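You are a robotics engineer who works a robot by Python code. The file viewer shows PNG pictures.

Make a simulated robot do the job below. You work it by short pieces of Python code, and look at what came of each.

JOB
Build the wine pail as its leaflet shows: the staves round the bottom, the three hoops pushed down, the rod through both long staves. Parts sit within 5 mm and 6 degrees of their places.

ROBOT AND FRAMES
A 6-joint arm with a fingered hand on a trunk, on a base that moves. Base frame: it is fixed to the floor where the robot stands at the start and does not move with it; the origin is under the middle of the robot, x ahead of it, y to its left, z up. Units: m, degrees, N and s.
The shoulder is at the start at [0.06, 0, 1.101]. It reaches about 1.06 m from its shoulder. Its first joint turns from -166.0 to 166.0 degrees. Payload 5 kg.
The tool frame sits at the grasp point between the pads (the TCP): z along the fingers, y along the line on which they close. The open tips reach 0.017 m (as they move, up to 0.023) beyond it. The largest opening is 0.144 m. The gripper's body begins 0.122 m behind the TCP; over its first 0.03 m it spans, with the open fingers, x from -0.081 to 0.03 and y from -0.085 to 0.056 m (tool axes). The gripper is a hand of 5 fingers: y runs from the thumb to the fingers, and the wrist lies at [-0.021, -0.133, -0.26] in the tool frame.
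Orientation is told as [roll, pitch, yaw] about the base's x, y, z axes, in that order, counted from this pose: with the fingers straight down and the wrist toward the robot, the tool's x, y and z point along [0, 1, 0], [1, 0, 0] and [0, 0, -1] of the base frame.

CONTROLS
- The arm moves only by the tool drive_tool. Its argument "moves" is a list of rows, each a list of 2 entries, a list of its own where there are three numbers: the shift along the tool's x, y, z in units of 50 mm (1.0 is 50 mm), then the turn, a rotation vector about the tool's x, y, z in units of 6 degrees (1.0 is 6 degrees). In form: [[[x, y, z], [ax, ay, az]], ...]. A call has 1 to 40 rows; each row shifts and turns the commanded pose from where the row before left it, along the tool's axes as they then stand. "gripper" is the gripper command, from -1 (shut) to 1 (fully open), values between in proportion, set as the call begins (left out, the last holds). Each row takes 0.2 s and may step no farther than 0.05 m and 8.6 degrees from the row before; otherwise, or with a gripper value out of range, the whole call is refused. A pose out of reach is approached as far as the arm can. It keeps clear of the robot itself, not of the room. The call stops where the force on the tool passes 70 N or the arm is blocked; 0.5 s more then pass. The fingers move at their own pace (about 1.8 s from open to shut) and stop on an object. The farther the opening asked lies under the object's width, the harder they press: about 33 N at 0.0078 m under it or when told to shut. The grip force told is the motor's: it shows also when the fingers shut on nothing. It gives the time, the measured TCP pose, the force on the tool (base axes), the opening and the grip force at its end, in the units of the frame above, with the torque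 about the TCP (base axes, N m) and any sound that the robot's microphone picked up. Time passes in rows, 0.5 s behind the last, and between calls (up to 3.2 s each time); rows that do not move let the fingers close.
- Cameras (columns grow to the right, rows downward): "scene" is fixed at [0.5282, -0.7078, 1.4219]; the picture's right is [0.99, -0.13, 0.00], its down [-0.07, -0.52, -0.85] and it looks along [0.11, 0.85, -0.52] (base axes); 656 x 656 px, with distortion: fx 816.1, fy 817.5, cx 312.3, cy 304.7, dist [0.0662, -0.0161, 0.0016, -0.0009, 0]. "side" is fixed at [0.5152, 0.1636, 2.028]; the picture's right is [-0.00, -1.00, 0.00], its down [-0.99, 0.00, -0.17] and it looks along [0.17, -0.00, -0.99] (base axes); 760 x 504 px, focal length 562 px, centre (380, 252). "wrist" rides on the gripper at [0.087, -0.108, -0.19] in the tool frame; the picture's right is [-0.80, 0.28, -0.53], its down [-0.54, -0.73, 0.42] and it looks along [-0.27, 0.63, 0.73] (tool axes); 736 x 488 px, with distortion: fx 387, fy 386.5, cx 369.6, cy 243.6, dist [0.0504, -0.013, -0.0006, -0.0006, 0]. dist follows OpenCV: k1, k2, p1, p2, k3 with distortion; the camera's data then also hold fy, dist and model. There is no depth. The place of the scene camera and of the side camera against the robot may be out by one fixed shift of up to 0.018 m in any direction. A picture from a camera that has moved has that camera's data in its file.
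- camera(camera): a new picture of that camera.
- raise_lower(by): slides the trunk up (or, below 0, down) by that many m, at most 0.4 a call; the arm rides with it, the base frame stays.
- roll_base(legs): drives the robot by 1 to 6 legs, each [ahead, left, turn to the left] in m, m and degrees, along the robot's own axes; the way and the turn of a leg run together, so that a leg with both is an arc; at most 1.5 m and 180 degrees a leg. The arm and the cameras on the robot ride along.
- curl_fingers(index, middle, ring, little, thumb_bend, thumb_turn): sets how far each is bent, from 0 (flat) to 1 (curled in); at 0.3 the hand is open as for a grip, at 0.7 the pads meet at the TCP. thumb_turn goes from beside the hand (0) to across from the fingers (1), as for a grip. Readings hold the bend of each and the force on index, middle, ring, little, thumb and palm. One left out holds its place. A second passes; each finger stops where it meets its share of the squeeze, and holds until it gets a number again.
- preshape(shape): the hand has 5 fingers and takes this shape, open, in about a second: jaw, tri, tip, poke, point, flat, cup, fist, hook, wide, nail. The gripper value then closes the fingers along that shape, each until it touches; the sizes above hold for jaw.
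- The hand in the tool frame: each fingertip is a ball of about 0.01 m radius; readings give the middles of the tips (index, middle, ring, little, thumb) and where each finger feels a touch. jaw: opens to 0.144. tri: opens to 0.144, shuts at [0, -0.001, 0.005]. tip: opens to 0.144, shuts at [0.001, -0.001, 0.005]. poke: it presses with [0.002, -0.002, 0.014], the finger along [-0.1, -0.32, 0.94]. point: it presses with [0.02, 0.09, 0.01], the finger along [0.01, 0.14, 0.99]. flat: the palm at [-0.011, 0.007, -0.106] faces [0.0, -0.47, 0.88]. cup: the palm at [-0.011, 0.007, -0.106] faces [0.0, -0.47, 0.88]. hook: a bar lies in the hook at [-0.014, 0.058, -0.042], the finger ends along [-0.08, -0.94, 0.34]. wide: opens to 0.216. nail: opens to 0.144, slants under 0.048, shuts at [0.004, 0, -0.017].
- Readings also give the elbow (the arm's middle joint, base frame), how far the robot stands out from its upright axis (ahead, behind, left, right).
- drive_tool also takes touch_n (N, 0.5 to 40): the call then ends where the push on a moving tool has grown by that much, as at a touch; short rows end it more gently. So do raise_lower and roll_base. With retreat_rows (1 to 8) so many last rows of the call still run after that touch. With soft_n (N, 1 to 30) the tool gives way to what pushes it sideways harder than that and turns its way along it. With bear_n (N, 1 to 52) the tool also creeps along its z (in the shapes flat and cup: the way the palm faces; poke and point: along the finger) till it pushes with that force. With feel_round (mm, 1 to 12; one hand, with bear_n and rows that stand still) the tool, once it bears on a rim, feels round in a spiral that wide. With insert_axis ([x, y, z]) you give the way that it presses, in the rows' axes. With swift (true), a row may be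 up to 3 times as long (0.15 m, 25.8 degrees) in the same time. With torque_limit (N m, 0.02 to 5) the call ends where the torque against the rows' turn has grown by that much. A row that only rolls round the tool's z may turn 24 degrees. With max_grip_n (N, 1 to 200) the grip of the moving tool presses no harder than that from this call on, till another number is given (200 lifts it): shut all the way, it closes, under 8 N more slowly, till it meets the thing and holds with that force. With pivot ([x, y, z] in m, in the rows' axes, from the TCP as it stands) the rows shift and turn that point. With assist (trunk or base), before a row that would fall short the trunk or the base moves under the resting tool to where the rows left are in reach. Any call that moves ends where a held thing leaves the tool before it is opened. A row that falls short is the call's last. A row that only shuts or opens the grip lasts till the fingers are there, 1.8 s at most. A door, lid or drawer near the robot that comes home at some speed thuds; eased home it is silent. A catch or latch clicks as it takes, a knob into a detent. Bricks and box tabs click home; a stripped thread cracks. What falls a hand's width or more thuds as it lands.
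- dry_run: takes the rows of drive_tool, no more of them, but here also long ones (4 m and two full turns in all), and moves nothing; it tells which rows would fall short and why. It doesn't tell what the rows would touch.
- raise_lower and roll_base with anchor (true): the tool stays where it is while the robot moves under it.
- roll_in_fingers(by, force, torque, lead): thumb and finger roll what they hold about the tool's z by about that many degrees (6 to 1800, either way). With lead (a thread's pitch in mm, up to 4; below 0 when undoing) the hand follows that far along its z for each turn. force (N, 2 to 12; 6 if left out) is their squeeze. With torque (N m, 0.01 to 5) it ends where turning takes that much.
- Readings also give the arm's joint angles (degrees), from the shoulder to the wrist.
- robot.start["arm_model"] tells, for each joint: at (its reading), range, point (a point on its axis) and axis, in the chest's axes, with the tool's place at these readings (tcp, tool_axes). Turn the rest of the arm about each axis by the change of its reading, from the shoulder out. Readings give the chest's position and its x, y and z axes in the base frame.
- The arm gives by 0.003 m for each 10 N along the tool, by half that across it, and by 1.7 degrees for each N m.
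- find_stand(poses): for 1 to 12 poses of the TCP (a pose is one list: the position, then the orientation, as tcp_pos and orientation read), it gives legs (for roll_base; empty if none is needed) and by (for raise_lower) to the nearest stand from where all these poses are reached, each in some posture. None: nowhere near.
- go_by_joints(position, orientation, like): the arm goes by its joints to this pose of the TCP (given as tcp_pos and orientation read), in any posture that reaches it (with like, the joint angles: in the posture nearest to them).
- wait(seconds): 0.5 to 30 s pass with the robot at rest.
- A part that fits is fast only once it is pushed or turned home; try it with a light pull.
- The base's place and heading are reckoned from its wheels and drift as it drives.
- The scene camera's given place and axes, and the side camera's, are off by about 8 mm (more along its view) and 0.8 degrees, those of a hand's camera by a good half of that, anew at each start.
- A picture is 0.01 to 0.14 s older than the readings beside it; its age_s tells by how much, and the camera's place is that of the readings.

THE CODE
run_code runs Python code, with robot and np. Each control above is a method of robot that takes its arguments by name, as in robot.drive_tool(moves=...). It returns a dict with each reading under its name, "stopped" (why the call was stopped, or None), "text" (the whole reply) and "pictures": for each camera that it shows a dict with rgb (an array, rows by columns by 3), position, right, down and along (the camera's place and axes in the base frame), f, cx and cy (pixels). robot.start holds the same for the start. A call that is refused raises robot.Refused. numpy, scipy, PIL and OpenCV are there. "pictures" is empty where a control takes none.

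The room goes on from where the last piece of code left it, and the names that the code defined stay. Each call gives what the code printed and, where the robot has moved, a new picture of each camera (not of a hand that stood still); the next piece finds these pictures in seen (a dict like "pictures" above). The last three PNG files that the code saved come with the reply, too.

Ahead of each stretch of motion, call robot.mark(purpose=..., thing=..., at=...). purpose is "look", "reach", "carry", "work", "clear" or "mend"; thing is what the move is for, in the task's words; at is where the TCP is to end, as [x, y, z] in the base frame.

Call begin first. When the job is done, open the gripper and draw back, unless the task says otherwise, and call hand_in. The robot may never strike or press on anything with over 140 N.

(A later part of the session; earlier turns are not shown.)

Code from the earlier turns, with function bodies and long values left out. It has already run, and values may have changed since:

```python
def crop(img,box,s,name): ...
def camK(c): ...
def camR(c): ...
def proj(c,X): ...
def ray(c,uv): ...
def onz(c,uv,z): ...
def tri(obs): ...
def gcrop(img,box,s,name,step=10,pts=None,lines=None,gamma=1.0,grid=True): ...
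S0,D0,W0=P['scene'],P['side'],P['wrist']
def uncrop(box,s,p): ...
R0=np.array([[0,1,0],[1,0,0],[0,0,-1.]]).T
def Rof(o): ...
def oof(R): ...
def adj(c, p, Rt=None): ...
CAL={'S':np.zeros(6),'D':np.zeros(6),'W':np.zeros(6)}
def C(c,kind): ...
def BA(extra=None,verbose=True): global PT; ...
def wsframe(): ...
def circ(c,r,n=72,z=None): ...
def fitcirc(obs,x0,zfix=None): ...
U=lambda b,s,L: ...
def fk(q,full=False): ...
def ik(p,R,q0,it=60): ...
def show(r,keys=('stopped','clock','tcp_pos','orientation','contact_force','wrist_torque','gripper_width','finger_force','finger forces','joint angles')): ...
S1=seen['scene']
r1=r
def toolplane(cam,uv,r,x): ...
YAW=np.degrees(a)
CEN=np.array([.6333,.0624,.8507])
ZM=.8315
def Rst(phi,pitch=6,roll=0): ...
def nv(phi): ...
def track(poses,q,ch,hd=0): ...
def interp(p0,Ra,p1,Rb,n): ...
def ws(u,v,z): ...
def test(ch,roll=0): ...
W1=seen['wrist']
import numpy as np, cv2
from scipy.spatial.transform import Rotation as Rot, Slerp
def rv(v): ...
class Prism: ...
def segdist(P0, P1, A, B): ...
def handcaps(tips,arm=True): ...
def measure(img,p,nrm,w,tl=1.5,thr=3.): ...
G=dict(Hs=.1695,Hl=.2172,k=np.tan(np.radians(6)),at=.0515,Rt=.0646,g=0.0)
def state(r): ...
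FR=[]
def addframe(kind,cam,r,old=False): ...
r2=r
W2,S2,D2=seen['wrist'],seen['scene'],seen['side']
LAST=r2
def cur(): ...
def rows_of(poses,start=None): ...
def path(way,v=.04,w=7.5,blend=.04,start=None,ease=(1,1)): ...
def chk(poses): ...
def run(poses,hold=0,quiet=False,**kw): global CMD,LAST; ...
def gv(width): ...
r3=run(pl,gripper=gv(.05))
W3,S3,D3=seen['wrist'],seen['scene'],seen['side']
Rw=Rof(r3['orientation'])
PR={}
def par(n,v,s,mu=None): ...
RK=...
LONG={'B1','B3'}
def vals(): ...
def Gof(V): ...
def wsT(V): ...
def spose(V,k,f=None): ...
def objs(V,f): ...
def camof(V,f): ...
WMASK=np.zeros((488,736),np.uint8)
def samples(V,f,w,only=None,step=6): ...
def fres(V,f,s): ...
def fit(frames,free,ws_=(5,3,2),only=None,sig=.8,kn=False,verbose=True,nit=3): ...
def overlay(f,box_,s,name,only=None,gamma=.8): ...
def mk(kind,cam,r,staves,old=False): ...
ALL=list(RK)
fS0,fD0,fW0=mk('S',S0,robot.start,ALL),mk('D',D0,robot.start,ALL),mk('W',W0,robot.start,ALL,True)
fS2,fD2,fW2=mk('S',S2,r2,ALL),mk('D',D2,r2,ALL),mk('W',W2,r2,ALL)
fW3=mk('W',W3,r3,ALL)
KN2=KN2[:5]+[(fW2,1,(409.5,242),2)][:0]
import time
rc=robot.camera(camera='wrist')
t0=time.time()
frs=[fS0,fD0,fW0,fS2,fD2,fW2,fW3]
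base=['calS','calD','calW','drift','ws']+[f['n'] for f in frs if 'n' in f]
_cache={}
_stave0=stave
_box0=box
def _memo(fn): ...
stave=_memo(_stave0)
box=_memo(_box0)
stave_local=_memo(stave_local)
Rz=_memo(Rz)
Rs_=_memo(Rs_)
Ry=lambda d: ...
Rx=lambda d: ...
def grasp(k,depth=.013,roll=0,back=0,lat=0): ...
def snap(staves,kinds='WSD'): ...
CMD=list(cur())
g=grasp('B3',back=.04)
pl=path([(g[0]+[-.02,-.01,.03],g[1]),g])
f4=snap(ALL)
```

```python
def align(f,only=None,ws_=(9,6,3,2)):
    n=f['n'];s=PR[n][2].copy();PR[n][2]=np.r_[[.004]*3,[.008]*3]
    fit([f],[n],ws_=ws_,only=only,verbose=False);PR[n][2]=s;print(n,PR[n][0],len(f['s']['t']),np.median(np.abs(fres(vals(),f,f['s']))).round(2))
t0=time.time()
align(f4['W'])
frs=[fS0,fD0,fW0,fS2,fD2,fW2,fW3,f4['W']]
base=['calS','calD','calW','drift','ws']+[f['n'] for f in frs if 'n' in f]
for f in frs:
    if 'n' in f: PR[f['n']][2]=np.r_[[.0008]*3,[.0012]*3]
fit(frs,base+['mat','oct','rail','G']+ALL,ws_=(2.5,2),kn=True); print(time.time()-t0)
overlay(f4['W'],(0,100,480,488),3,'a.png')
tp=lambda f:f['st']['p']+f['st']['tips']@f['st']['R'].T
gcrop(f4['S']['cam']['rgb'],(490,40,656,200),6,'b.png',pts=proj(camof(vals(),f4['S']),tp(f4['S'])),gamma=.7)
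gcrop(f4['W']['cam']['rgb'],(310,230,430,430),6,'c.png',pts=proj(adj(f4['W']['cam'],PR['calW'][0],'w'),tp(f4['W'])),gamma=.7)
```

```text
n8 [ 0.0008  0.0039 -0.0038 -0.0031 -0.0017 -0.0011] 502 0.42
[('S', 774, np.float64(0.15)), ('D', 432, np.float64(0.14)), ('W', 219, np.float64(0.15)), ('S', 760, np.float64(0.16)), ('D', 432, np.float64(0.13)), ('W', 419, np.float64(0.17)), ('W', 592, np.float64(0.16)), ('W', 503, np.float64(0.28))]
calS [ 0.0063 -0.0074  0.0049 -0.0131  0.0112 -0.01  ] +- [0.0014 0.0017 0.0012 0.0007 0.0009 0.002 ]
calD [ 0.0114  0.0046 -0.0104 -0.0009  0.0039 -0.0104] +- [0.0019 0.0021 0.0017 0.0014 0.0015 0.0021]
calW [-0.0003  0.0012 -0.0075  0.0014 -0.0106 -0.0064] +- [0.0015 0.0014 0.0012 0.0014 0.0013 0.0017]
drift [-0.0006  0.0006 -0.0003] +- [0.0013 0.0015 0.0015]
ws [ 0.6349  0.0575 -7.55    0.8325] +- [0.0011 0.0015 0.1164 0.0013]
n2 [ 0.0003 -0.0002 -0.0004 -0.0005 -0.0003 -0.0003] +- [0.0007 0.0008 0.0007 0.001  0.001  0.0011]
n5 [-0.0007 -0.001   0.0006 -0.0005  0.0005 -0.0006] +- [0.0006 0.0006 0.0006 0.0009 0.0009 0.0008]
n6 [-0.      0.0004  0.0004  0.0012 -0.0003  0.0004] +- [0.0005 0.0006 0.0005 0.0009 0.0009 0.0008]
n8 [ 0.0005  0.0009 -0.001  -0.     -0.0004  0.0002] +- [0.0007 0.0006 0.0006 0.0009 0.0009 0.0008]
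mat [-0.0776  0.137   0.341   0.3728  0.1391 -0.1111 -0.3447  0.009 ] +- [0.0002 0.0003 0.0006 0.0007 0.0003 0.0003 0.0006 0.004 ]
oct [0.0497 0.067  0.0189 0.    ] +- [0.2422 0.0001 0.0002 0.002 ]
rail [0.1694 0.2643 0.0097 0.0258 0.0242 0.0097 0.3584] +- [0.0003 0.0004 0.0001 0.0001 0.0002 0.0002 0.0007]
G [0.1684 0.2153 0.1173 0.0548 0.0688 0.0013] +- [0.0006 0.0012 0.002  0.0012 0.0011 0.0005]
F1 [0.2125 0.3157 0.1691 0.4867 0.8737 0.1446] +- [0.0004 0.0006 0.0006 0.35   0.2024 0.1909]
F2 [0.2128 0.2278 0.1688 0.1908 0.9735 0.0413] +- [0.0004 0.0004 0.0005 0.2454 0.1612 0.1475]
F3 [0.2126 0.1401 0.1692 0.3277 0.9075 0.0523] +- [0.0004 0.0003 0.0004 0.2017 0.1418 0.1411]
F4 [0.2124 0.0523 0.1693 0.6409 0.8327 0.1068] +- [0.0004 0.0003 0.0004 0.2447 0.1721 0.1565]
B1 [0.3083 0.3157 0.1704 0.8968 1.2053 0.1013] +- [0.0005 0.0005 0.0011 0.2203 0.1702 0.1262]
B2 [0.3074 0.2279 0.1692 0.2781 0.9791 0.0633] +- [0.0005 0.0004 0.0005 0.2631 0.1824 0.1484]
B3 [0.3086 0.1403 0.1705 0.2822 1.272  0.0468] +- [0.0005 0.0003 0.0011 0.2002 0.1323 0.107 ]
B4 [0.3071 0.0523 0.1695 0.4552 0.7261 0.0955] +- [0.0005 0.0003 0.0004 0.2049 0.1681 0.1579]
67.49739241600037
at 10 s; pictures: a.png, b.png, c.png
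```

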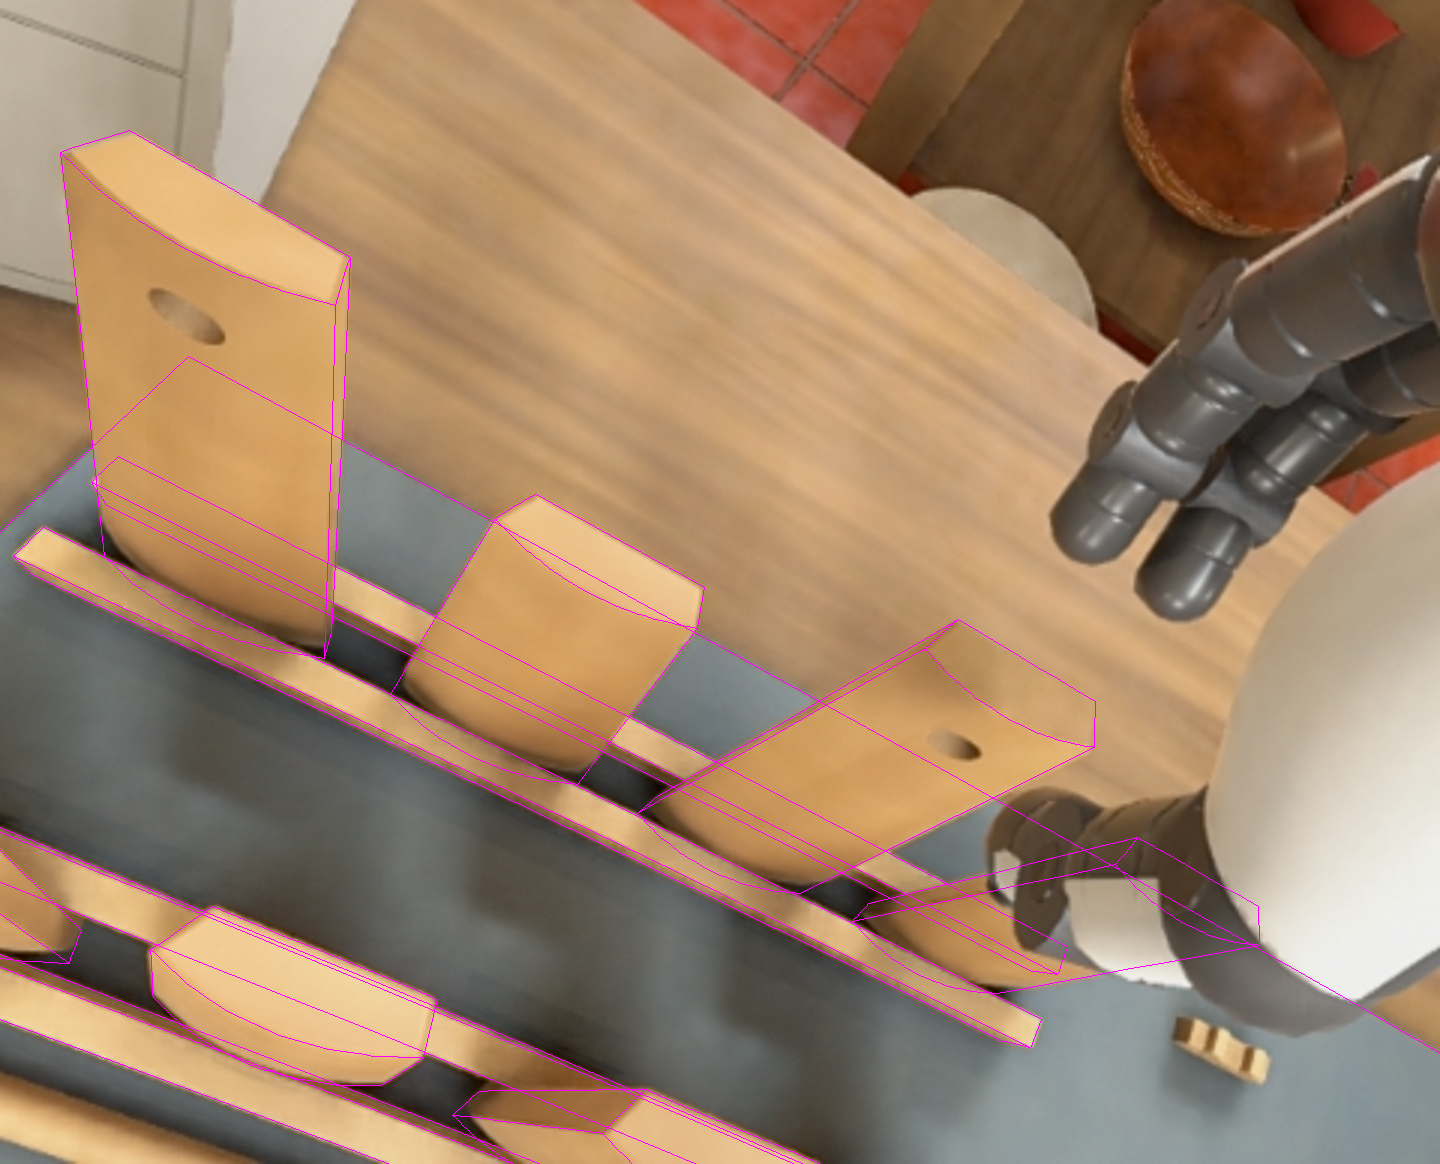

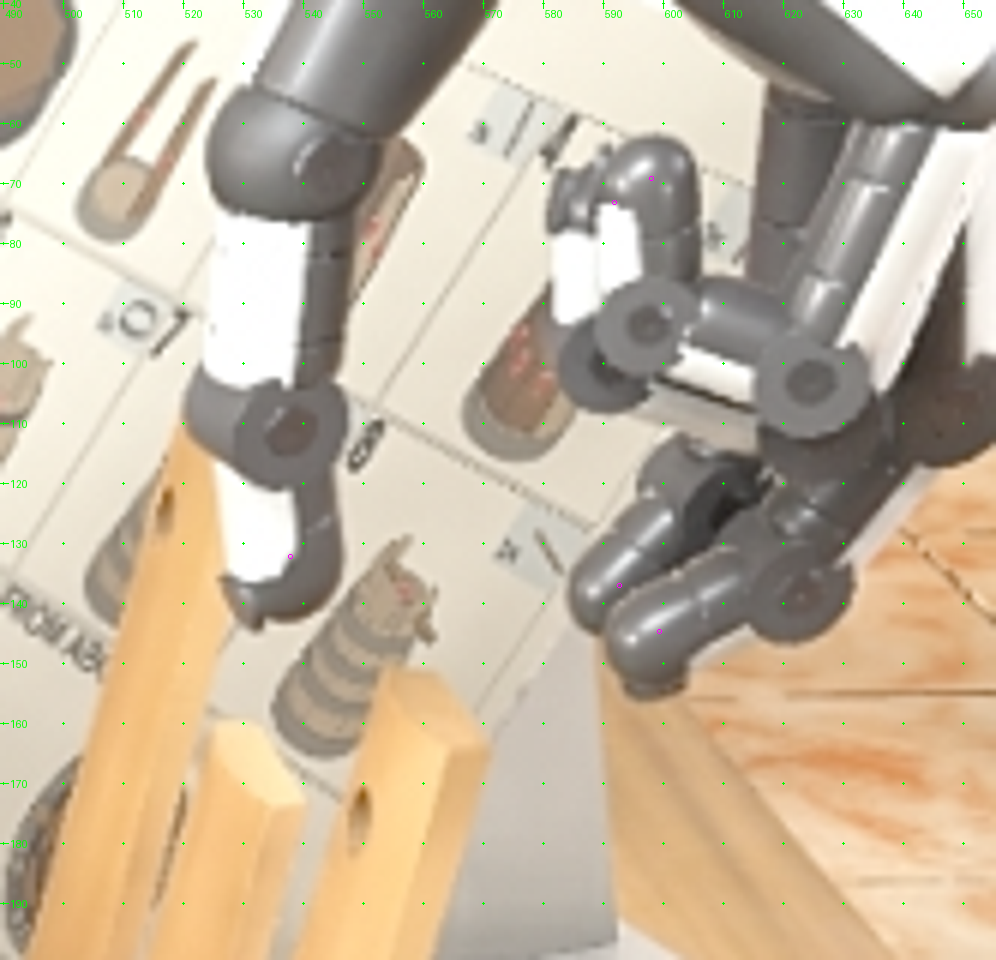

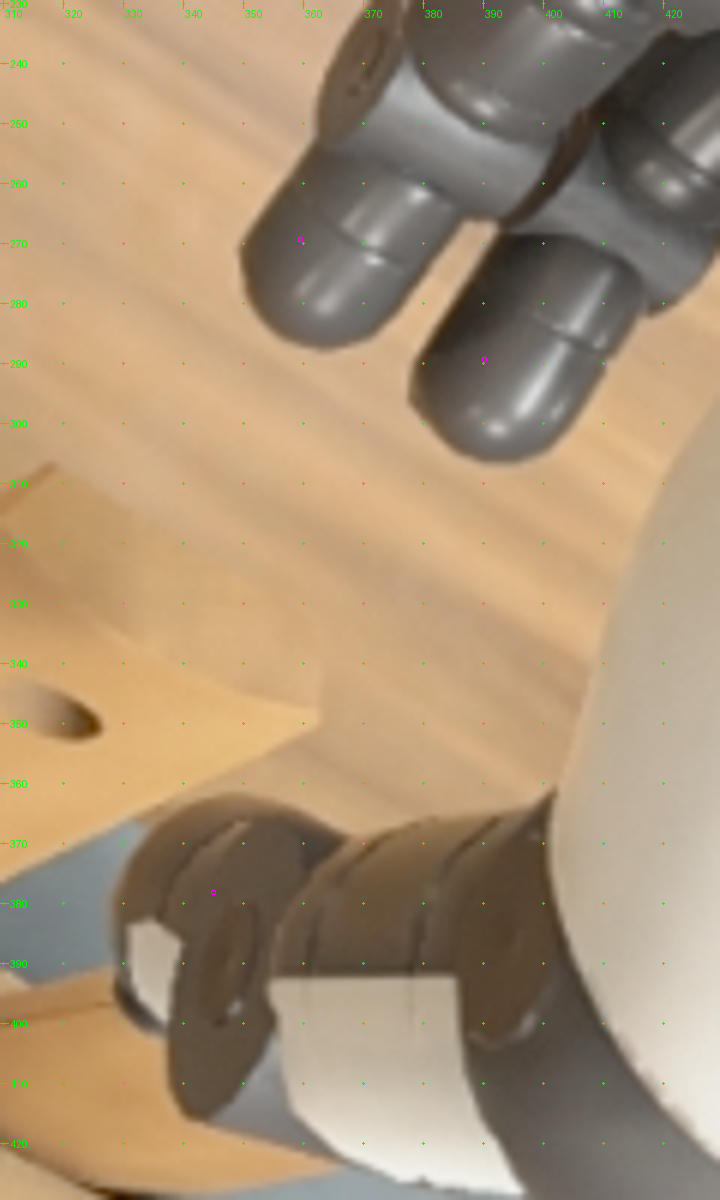

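```python
for f in FR:
    f['st']['tips0']=f['st']['tips'].copy()
fk4=dict(f4['W']);fk4.pop('n');fk4['st']=dict(f4['W']['st'])
# hand pose as the wrist camera's own data give it
c_=fk4['cam'];Rm=camR(W0)@Rof(robot.start['orientation'])
MOUNT_P=np.mean([(f['cam']['position']-np.array(r_['tcp_pos']))@Rof(r_['orientation']) for f,r_ in ((fW0,robot.start),(fW3,r3),(f4['W'],LAST))]+[(W1['position']-np.array(r1['tcp_pos']))@Rof(r1['orientation']),np.array([.087,-.108,-.19]),np.array([.087,-.108,-.19])],0)
MOUNT_R=Rot.from_matrix([camR(c)@Rof(r_['orientation']) for c,r_ in ((W0,robot.start),(W1,r1),(W2,r2),(W3,r3),(c_,LAST))]).mean().as_matrix()
print(MOUNT_P,MOUNT_R)
def hand_from_cam(c):
    R=camR(c).T@MOUNT_R; return c['position']-R@MOUNT_P,R
fk4['st']['p'],fk4['st']['R']=hand_from_cam(c_)
print(fk4['st']['p'],LAST['tcp_pos'],CMD[0])
for f in (fS2,fD2,f4['S'],fk4):
    t=f['st']['tips'].copy();t[:2,1]-=.0013;t[4,1]+=.0013;f['st']=dict(f['st'],tips=t)
f4['S']['st']['p']=(f4['S']['st']['p']+fk4['st']['p'])/2
KN2+=[(fk4,0,(363,274),1.2),(fk4,1,(392.5,293),1.2),(fk4,4,(346.5,380),2),(f4['S'],4,(537.5,134),1.5),(f4['S'],1,(598.3,147),1.5),(f4['S'],3,(598,69.5),2)]
fit(frs,base+['mat','oct','rail','G']+ALL,ws_=(2,),kn=True)
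print([ (proj(camof(vals(),f),f['st']['p']+f['st']['R']@f['st']['tips'][i])[0]-uv).round(1) for f,i,uv,sg in KN2])
print(grasp('B3'))
```

```text
[ 0.0871 -0.1086 -0.1901] [[-0.7963  0.2835 -0.5343]
 [-0.5422 -0.7261  0.4228]
 [-0.2681  0.6264  0.732 ]]
[0.9619 0.154  1.0797] [0.9616, 0.1536, 1.0809] [0.9617 0.1554 1.0829]
[('S', 774, np.float64(0.15)), ('D', 432, np.float64(0.14)), ('W', 219, np.float64(0.15)), ('S', 761, np.float64(0.16)), ('D', 432, np.float64(0.14)), ('W', 419, np.float64(0.17)), ('W', 592, np.float64(0.16)), ('W', 503, np.float64(0.28))]
calS [ 0.0068 -0.005   0.0045 -0.013   0.0109 -0.0104] +- [0.0013 0.0013 0.0009 0.0006 0.0008 0.0017]
calD [ 0.0119  0.0068 -0.0102 -0.0004  0.0035 -0.0106] +- [0.0017 0.0018 0.0015 0.0014 0.0015 0.0018]
calW [-0.0027 -0.0008 -0.0075  0.0014 -0.0107 -0.0067] +- [0.0005 0.0006 0.0009 0.0013 0.0012 0.0015]
drift [-0.0006  0.0003 -0.0003] +- [0.0012 0.0015 0.0015]
ws [ 0.6359  0.0602 -7.5703  0.8319] +- [0.0007 0.0008 0.0987 0.0009]
n2 [ 0.0003 -0.0002 -0.0004 -0.0005 -0.0003 -0.0003] +- [0.0007 0.0008 0.0007 0.001  0.001  0.0011]
n5 [-0.0005 -0.0009  0.0006 -0.0004  0.0003 -0.0006] +- [0.0006 0.0006 0.0006 0.0009 0.0009 0.0008]
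n6 [ 0.0002  0.0004  0.0003  0.0012 -0.0004  0.0004] +- [0.0005 0.0006 0.0005 0.0009 0.0009 0.0008]
n8 [ 0.0006  0.0009 -0.0011 -0.0001 -0.0005  0.0002] +- [0.0006 0.0006 0.0006 0.0009 0.0009 0.0008]
mat [-0.0776  0.1371  0.3412  0.3731  0.1392 -0.1112 -0.3449  0.009 ] +- [0.0002 0.0003 0.0005 0.0006 0.0003 0.0003 0.0006 0.004 ]
oct [0.0543 0.0671 0.0189 0.    ] +- [0.2421 0.0001 0.0002 0.002 ]
rail [0.1695 0.2645 0.0097 0.0259 0.0242 0.0097 0.3587] +- [0.0003 0.0004 0.0001 0.0001 0.0002 0.0002 0.0007]
G [0.1684 0.2154 0.1172 0.0548 0.0688 0.0012] +- [0.0006 0.0012 0.002  0.0012 0.0011 0.0005]
F1 [0.2126 0.3158 0.1692 0.4834 0.8641 0.1569] +- [0.0004 0.0006 0.0006 0.3468 0.2007 0.1891]
F2 [0.2129 0.228  0.169  0.1878 0.9744 0.0359] +- [0.0004 0.0004 0.0005 0.2409 0.1615 0.148 ]
F3 [0.2127 0.1402 0.1693 0.3056 0.9027 0.0566] +- [0.0004 0.0003 0.0004 0.2015 0.1416 0.1411]
F4 [0.2125 0.0523 0.1694 0.6289 0.823  0.1127] +- [0.0004 0.0003 0.0004 0.2451 0.172  0.1575]
B1 [0.3084 0.3158 0.1704 0.8858 1.1866 0.1091] +- [0.0005 0.0005 0.0011 0.2191 0.1693 0.1258]
B2 [0.3075 0.2281 0.1694 0.2866 0.9551 0.0778] +- [0.0005 0.0004 0.0005 0.2621 0.182  0.1492]
B3 [0.3087 0.1404 0.1705 0.2723 1.2619 0.0578] +- [0.0005 0.0003 0.0011 0.2    0.1322 0.1071]
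B4 [0.3072 0.0523 0.1697 0.4364 0.7237 0.0804] +- [0.0005 0.0003 0.0004 0.2042 0.1682 0.1585]
[array([-1. , -2.8]), array([-1.1, -1.6]), array([-3.9,  3.6]), array([1.2, 2. ]), array([ 2.4, -0.7]), array([-1.6, -0.4]), array([-0.5,  0.6]), array([ 2. , -1.1]), array([ 1.5, -0.7]), array([ 0.1, -1.4]), array([0.2, 0.7])]
(array([0.9594, 0.1588, 1.0415]), array([[ 0.1271,  0.9824, -0.137 ],
       [ 0.9919, -0.1257,  0.0186],
       [ 0.001 , -0.1382, -0.9904]]))
at 10 s; pictures: none, as the robot has not moved
```

```python
def resync():
    # take the measured pose (mean of reading and hand camera's data) as the start of the next rows
    global CMD
    c=robot.camera(camera='wrist')['pictures']['wrist'];p,R=hand_from_cam(c);p2,R2=cur()
    CMD=[(p+p2)/2,Rot.from_matrix([R,R2]).mean().as_matrix()]
resync()
g=grasp('B3',depth=.013)
robot.mark(purpose='reach',thing='long stave',at=list(map(float,g[0])))
run(path([g],v=.02),gripper=gv(.036))
ZR=[[0,0,0],[0,0,0]]
r=robot.drive_tool(moves=[ZR],gripper=-1,max_grip_n=20);LAST=r;print(r['text'])
```

```text
{'stopped': None, 'clock': 11.3, 'tcp_pos': [0.9617, 0.1572, 1.0423], 'orientation': [0.1, 8.1, -7.4], 'contact_force': [0.6, -0.4, -0.2], 'wrist_torque': [-0.02, -0.01, 0.03], 'gripper_width': 0.0339, 'finger_force': 0.0, 'finger forces': [0.0, 0.0, 0.0, 0.0, 0.1, 0.0], 'joint angles': [-8.0, 36.9, 0.0, 74.0, -23.7, 48.2, 9.3]}
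   joints allow a turn about the tool's z of [70.0, -80.0]
  off mm [ 2.3 -1.6  0.8] deg [ 0.06  0.15 -0.11]
clock: 12.8
tcp_pos: [0.9616, 0.157, 1.042]
orientation: [0.1, 8.1, -7.4]
contact_force: [-0.3, -0.2, 0.7]
mean force: [0.17, 0.1, 0.1]
wrist_torque: [0.0, -0.01, 0.05]
gripper_width: 0.0105
finger_force: 20.1
shape: tri
bend: [0.67, 0.67, 0.96, 0.97, 0.67, 1.0]
finger forces: [7.1, 7.4, 0.1, 0.0, 14.4, 0.0]
fingertips: [[0.0118, 0.0162, 0.0052], [-0.0124, 0.0167, 0.0046], [-0.0361, -0.0099, -0.0811], [-0.0514, -0.0113, -0.0907], [-0.0005, -0.0148, 0.0041]]
touch: [[0.0124, 0.0078, 0.0048], [-0.0118, 0.0084, 0.0042], -, -, [0.0013, -0.0075, 0.0034]]
joint angles: [-8.0, 36.9, 0.0, 74.1, -23.7, 48.2, 9.3]
elbow: [0.4659, 0.0896, 1.4311]
joints allow a turn about the tool's z of: [70.0, -80.0]
trunk travel left (down, up): [-0.58, 0.01]
robot x, y, heading: [0.1656, 0.0578, -0.1]
stands out: [0.872, 0.319, 0.319, 0.319]
chest position: [0.167, 0.0595, 1.1705]
chest axes: [[1.0, -0.0006, -0.0017], [0.0006, 1.0, -0.0007], [0.0017, 0.0007, 1.0]]
at 13 s; pictures: scene, wrist, side
```

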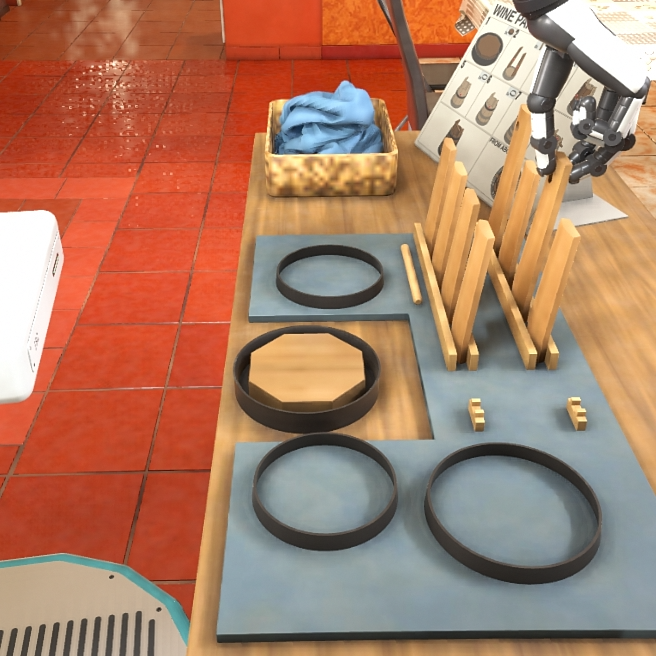

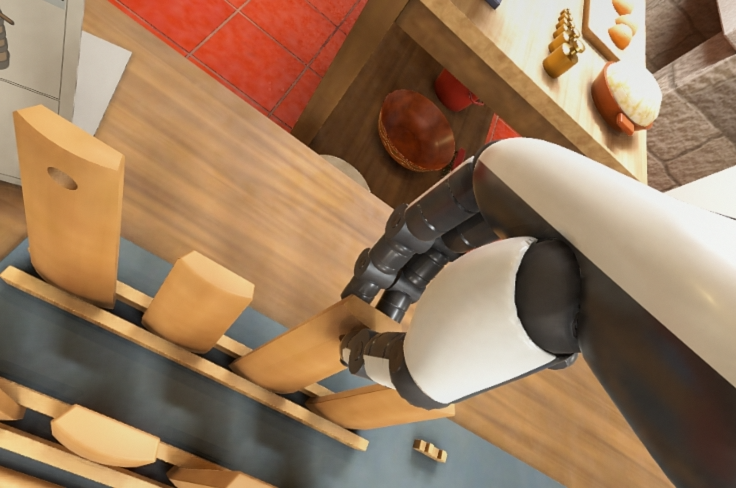

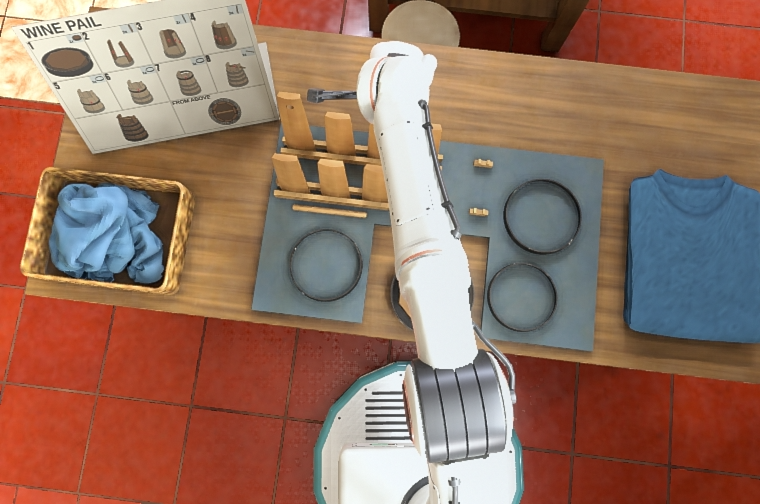

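```python
def hand_vis(f):
    V=vals();c=camof(V,f);ref=dict(position=MOUNT_P,right=MOUNT_R[0],down=MOUNT_R[1],along=MOUNT_R[2]);ref=adj(ref,V['calW'],'w')
    R=camR(c).T@camR(ref);return c['position']-R@ref['position'],R
def dpose(a,b): return ((a[0]-b[0])*1000).round(1),np.degrees(Rot.from_matrix(a[1]@b[1].T).as_rotvec()).round(2)
f5=snap(ALL)
STAT=['matL','matR','matB','oct']+['rail%d'%i for i in range(4)]
align(f5['W'],only=STAT+[k for k in ALL if k!='B3'],ws_=(5,3,2))
print('vis-reading',dpose(hand_vis(f5['W']),cur()),'vis-cam',dpose(hand_vis(f5['W']),hand_from_cam(f5['W']['cam'])),'vis-cmd',dpose(hand_vis(f5['W']),CMD))
gcrop(W3['rgb'],(40,335,245,488),7,'a.png',gamma=.45,grid=False)
gcrop(np.mean([S0['rgb'],S1['rgb'],S2['rgb'],S3['rgb']],0).astype(np.uint8),(225,318,390,440),8,'b.png',gamma=.5,grid=False)
```

```text
n11 [-0.0004  0.0007  0.0001 -0.0003 -0.0029 -0.001 ] 481 0.27
vis-reading (array([-2.3,  1.1,  0.1]), array([-0.13, -0.14,  0.01])) vis-cam (array([-0.4, -0.5, -0.2]), array([-0.11, -0.1 , -0.09])) vis-cmd (array([-0.1, -0.7,  0.6]), array([-0.07,  0.01, -0.11]))
at 13 s; pictures: a.png, b.png
```

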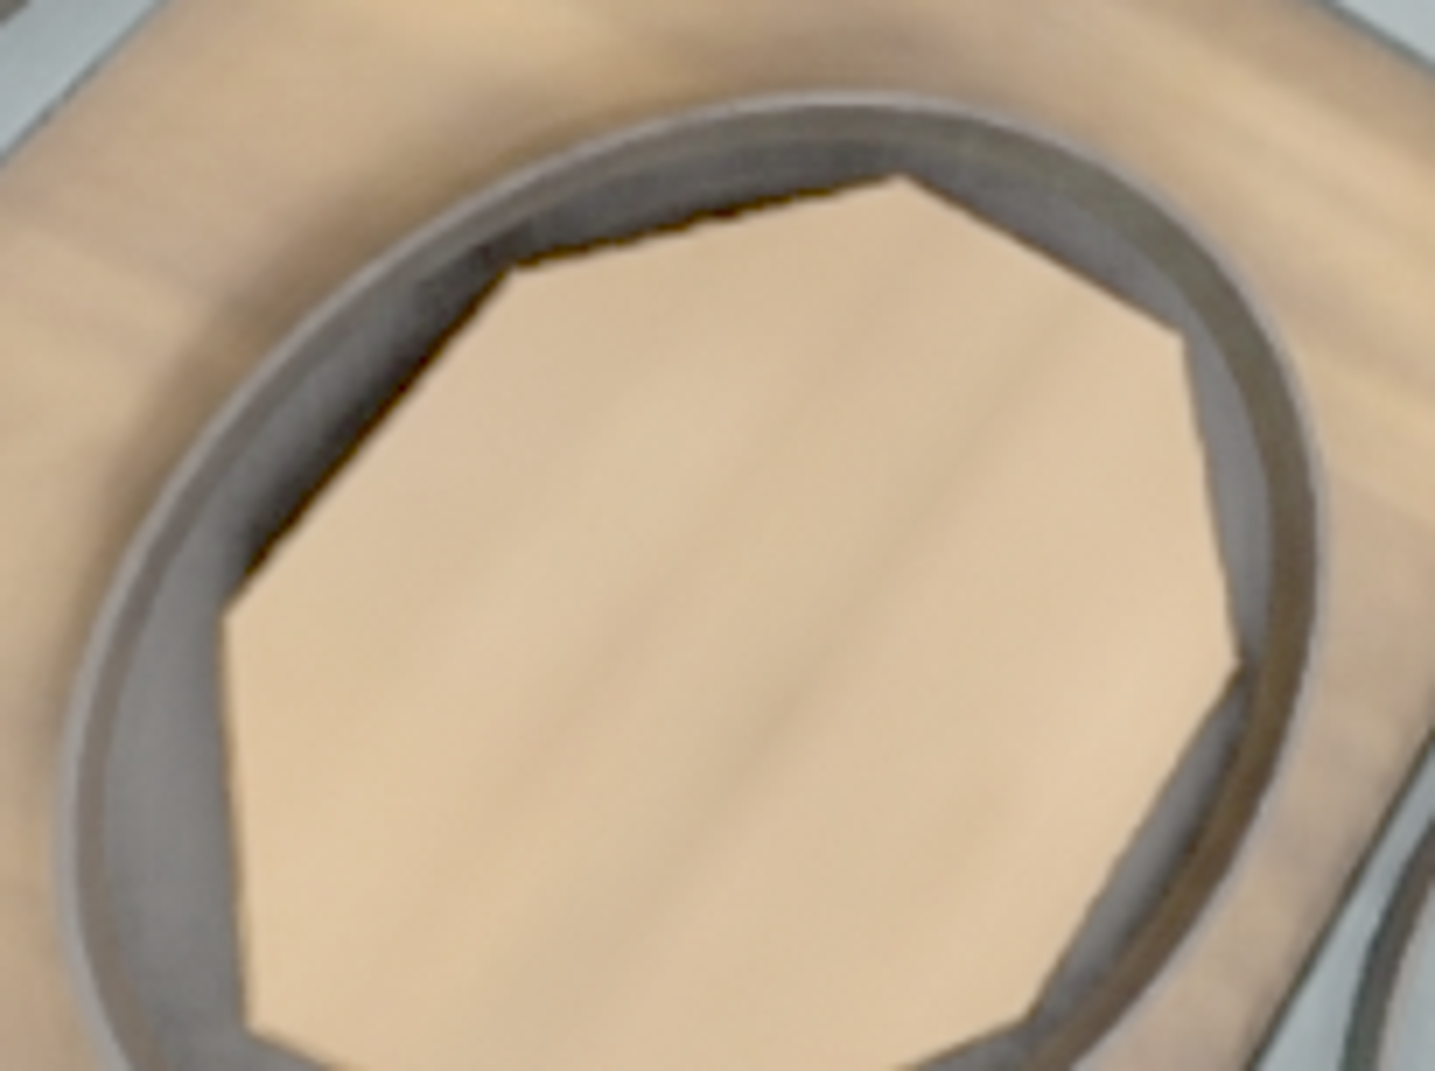

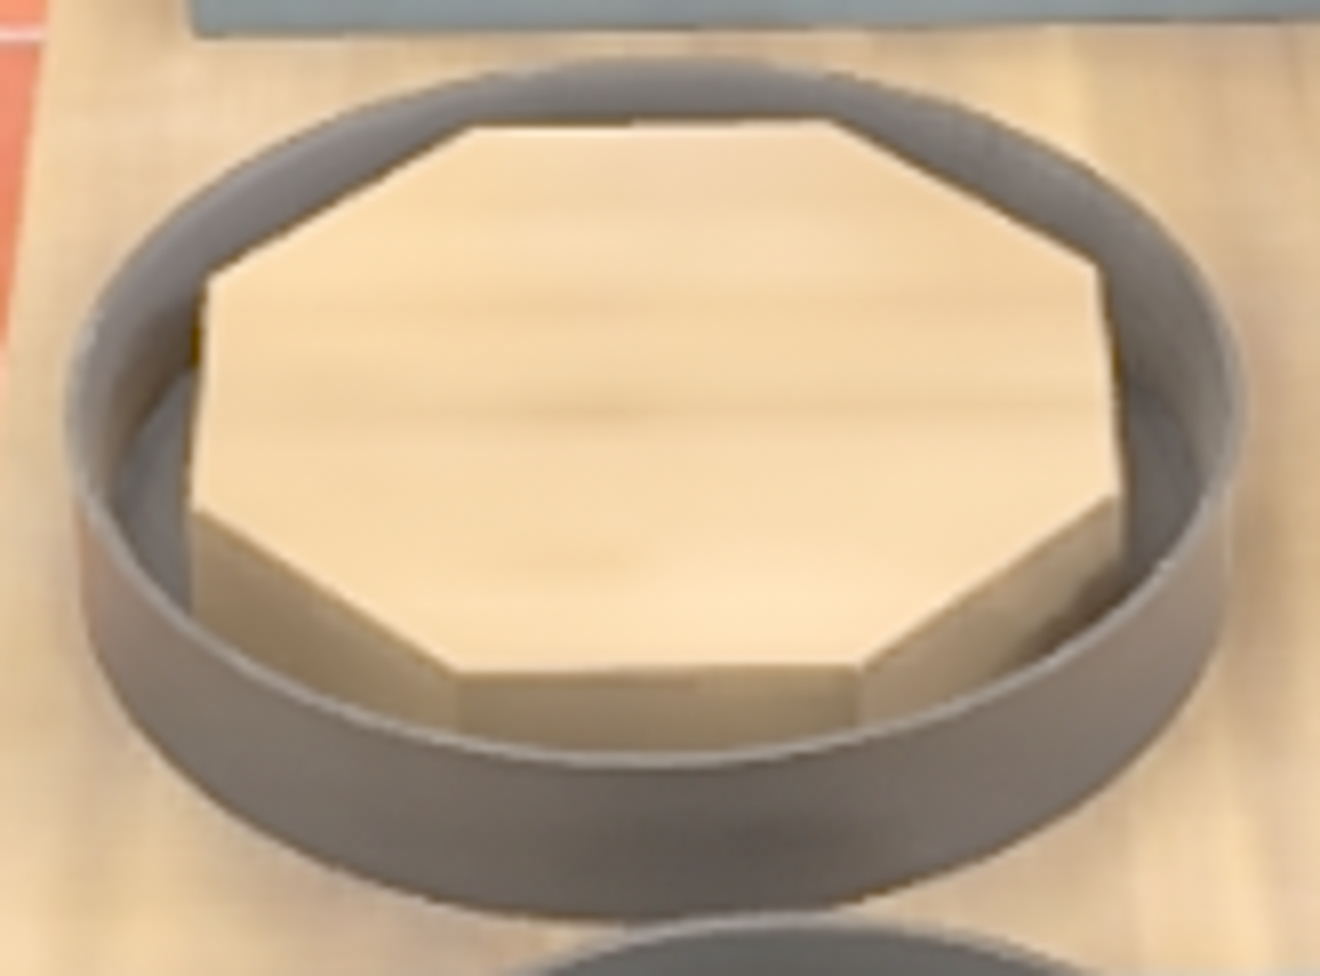

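```python
V=vals();cW=camof(V,fW3);cS=camof(V,fS0);cD=camof(V,fD0);o,Rws=wsT(V)
bw,bs2=(40,335),(225,318)
def rel(x): return np.r_[(x[:3]-o)@Rws,x[3]]*1000
x,e=fitcirc([(cW,U(bw,7,[(58,850),(80,700),(200,440),(500,185),(850,90),(1100,150),(1290,350),(1330,550),(1290,780),(1080,1070)])),(cS,U(bs2,8,[(64,410),(1247,400),(650,57),(300,140),(1000,125),(650,772),(300,690),(1000,692)]))],[.636,.06,.85,.087]);print('rim outer',rel(x),e)
x,e=fitcirc([(cW,U(bw,7,[(77,850),(97,700),(215,450),(505,200),(850,105),(1090,163),(1275,355),(1315,550),(1275,775)])),(cS,U(bs2,8,[(80,410),(1232,400),(650,755),(300,673),(1000,675)]))],[.636,.06,.85,.087]);print('rim inner',rel(x),e)
x,e=fitcirc([(cW,U(bw,7,[(103,850),(125,680),(230,465),(500,225),(830,142),(1080,200),(1240,400),(1272,550),(1195,860)])),(cS,U(bs2,8,[(115,490),(150,410),(188,375),(1200,470),(1165,400),(1130,368)]))],[.636,.06,.83,.084]);print('floor',rel(x),e)
for z in (-.009,-.011,-.013):
    X=(onz(cS,U(bs2,8,[(620,920),(300,855),(1000,848),(120,700),(1190,685)]),o[2]+z)-o)@Rws;print(z,np.hypot(X[:,0],X[:,1])*1000)
X=(onz(cS,U(bs2,8,[(195,38),(1300,20)]),o[2]-.01)-o)@Rws;print(X)
```

```text
rim outer [ 0.4392  0.027  18.0102 86.8244] [ 0.3 -0.2  0.3 -0.3  0.2 -0.   0.1 -0.1  0.9 -0.8  0.8  0.1  0.8 -0.8 -0.7  1.3 -1.2 -0.7]
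rim inner [ 0.0656 -0.0125 18.9144 84.489 ] [ 0.3 -0.  -0.  -0.4  0.2 -0.2 -0.1 -0.4  0.3  0.3  0.6  1.1 -1.2 -0.3]
floor [ 0.0036  0.1594 -8.5941 83.4969] [-0.1 -0.1  0.   0.5 -0.5  0.5 -0.9 -0.3  0.9 -0.6  0.6 -0.4 -0.1  0.6 -0.3]
-0.009 [87.3969 88.4213 87.4415 86.7855 85.9709]
-0.011 [85.109  86.6147 85.5729 85.9904 85.1379]
-0.013 [82.8215 84.8348 83.7283 85.2597 84.369 ]
[[-0.0767  0.1377 -0.01  ]
 [ 0.1092  0.1382 -0.01  ]]
at 13 s; pictures: none, as the robot has not moved
```

```python
def sethand(k,hp):
    p,R=spose(vals(),k);x=np.r_[hp[1].T@(p-hp[0]),Rot.from_matrix(R0@hp[1].T@R).as_euler('ZYX',degrees=True)]
    par(k+'h',x,np.array([.002,.0012,.002,2,3,2]));return x
def tool_for(k,sp):
    x=PR[k+'h'][0];Rt=sp[1]@(R0.T@Rs_(*x[3:])).T;return sp[0]-Rt@x[:3],Rt
def held_at(k,tp_):
    x=PR[k+'h'][0];return tp_[0]+tp_[1]@x[:3],tp_[1]@R0.T@Rs_(*x[3:])
def slot(az,ap=.070,z=-.0086,dp=0,lat=0):
    V=vals();o,R=wsT(V);Gg=Gof(V);phi=V['ws'][2]+az;Rr=Rz(float(phi))@Ry(dp)
    return o-nv(phi)*ap+nv(phi+90)*lat+[0,0,z]-Rr@np.array([-Gg['k']*Gg['Hs'],0,-Gg['Hs']]),Rr
def footrep(sp,az):
    V=vals();o,R=wsT(V);Gg=Gof(V);phi=V['ws'][2]+az;F=(sp[0]+sp[1]@np.array([-Gg['k']*Gg['Hs'],0,-Gg['Hs']])-o)@Rz(float(phi));T=(sp[0]-o)@Rz(float(phi))
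    return 'foot ap %.1f lat %.1f z %.1f | top ap %.1f lat %.1f z %.1f | yaw,pitch,roll %s'%(-F[0]*1e3,F[1]*1e3,F[2]*1e3,-T[0]*1e3,T[1]*1e3,T[2]*1e3,Rot.from_matrix(Rz(float(phi)).T@sp[1]).as_euler('ZYX',degrees=True).round(1))
def edgepts(ob,m=12):
    n=ob.n;t=np.linspace(0,1,m)[:,None,None];V_=ob.V;B=np.r_[V_[:n],(V_[:n]+np.roll(V_[:n],1,0))/2];T=np.r_[V_[n:],(V_[n:]+np.roll(V_[n:],1,0))/2]
    return (B[None]*(1-t)+T[None]*t).reshape(-1,3)
def sdist(ob,X):
    N,D=ob.planes();return (X@N.T-D).max(1)
HOOPS={'small':[.6267,-.1252,.0689],'med':[.6944,.2837,.0741],'large':[.7989,-.1759,.0791]}
def clear(poses,staves,held=None,tips=None,skip=()):
    V=vals();O=objs(V,dict(staves=staves));caps=handcaps(tips if tips is not None else LAST['fingertips']);best={};Gg=Gof(V)
    pl=[]
    for a_,b_ in zip(poses[:-1],poses[1:]): pl+=interp(a_[0],a_[1],b_[0],b_[1],3)
    for i,(p,R) in enumerate(pl):
        H=np.array([p+R@(A+(B-A)*t) for A,B,r_,nm in caps for t in np.linspace(0,1,6)]);Hr=np.repeat([c[2] for c in caps],6);Hn=np.repeat([c[3] for c in caps],6)
        if held: X=edgepts(_stave0(*held_at(held,(p,R)),held in LONG,Gg),25)
        for k,ob in O.items():
            if k in skip: continue
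            d=sdist(ob,H)-Hr;j=d.argmin();key=('hand',k)
            if d[j]<best.get(key,(9,))[0]: best[key]=(d[j],i//3,Hn[j])
            if held:
                d=sdist(ob,X).min();key=(held,k)
                if d<best.get(key,(9,))[0]: best[key]=(d,i//3,'')
    print('clear:',[(k,round(float(v[0])*1000,1),v[1],str(v[2])) for k,v in sorted(best.items(),key=lambda kv:kv[1][0]) if v[0]<.02])
hv=hand_vis(f5['W']);print(sethand('B3',hv))
ST=[k for k in ALL if k!='B3']
up=lambda P_,d:(P_[0]+np.array([0,0,d]),P_[1])
hov=tool_for('B3',slot(-90,.069,.033,-1.2))
a1=(CMD[0]+CMD[1]@[0,0,-.04],CMD[1]);a2=(CMD[0]+[0,0,.20],CMD[1]);a3=(np.array([.80,.14,CMD[0][2]+.20]),Rz(-35.)@CMD[1])
pl=path([a1,a2,a3,up(hov,.06),hov],blend=.05);chk(pl);clear([tuple(CMD)]+pl,ST,'B3');print(hov[0],oof(hov[1]))
```

```text
[ 0.0007  0.0066  0.0391  0.111  -6.6826  0.0574]
rows 20 q min [-22.   2.  53. -60.  50.  -3.] max [ -8.  37. 116. -24. 101. 102.] err 0.0 smin 0.064 dq 11.0
clear: [(('B3', 'rail2'), -2.1, 0, ''), (('B3', 'rail3'), 1.6, 0, ''), (('B3', 'matB'), 7.2, 0, ''), (('B3', 'oct'), 13.9, 19, '')]
[0.6426 0.1154 1.0732] [ -0.0683   5.4825 -97.6885]
at 13 s; pictures: none, as the robot has not moved
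```

```python
robot.mark(purpose='carry',thing='long stave',at=list(map(float,tool_for('B3',slot(-90))[0])))
run(pl)
def look(ST,k=None,ws_=(6,4,2.5,2)):
    fs=snap(ST+([k+'h'] if k else []))
    align(fs['W'],only=STAT+ST,ws_=(5,3,2));hv=hand_vis(fs['W'])
    print('vis-reading',dpose(hv,cur()),'vis-cmd',dpose(hv,CMD))
    for f in fs.values(): f['st']['p'],f['st']['R']=hv
    if k:
        PR[k+'h'][1]=PR[k+'h'][0].copy()
        fit(list(fs.values()),[k+'h'],only=[k+'h'],ws_=ws_)
    return fs,hv
f6,hv=look(ST,'B3');print(footrep(held_at('B3',hv),-90))
overlay(f6['W'],(120,200,480,488),4,'a.png');overlay(f6['S'],(220,130,400,440),4,'b.png',only=['B3h','oct'])
```

```text
{'stopped': None, 'clock': 17.2, 'tcp_pos': [0.6419, 0.1163, 1.074], 'orientation': [-0.3, 5.1, -97.9], 'contact_force': [0.0, 0.2, -1.9], 'wrist_torque': [-0.01, -0.01, 0.03], 'gripper_width': 0.0092, 'finger_force': 19.3, 'finger forces': [9.6, 8.6, 0.0, 0.1, 18.0, 0.0], 'joint angles': [-22.1, 4.9, 0.0, 115.6, -55.8, 93.8, 102.0]}
   touch [[0.0123, 0.0077, 0.0057], [-0.0125, 0.0069, 0.0049], None, None, [0.0012, -0.0071, 0.0043]]
   joints allow a turn about the tool's z of [120.0, -80.0]
  off mm [-0.7  0.9  0.8] deg [-0.35  0.28 -0.19]
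n14 [-0.0023 -0.0022  0.0005  0.0004 -0.0011 -0.0009] 298 0.18
vis-reading (array([ 0.1, -1.2,  0.5]), array([-0.09,  0.03, -0.  ])) vis-cmd (array([-0.6, -0.4,  1.3]), array([-0.44,  0.31, -0.19]))
[('W', 81, np.float64(0.55)), ('S', 89, np.float64(0.26))]
B3h [-0.0005  0.0063  0.0392 -2.9569 -5.3255 -0.9449] +- [0.0002 0.0003 0.0006 0.4104 0.1716 0.0998]
foot ap 71.3 lat -5.3 z 34.6 | top ap 52.4 lat -1.9 z 203.0 | yaw,pitch,roll [-3.3 -0.3 -1.5]
at 17 s; pictures: scene, wrist, side, a.png, b.png
```

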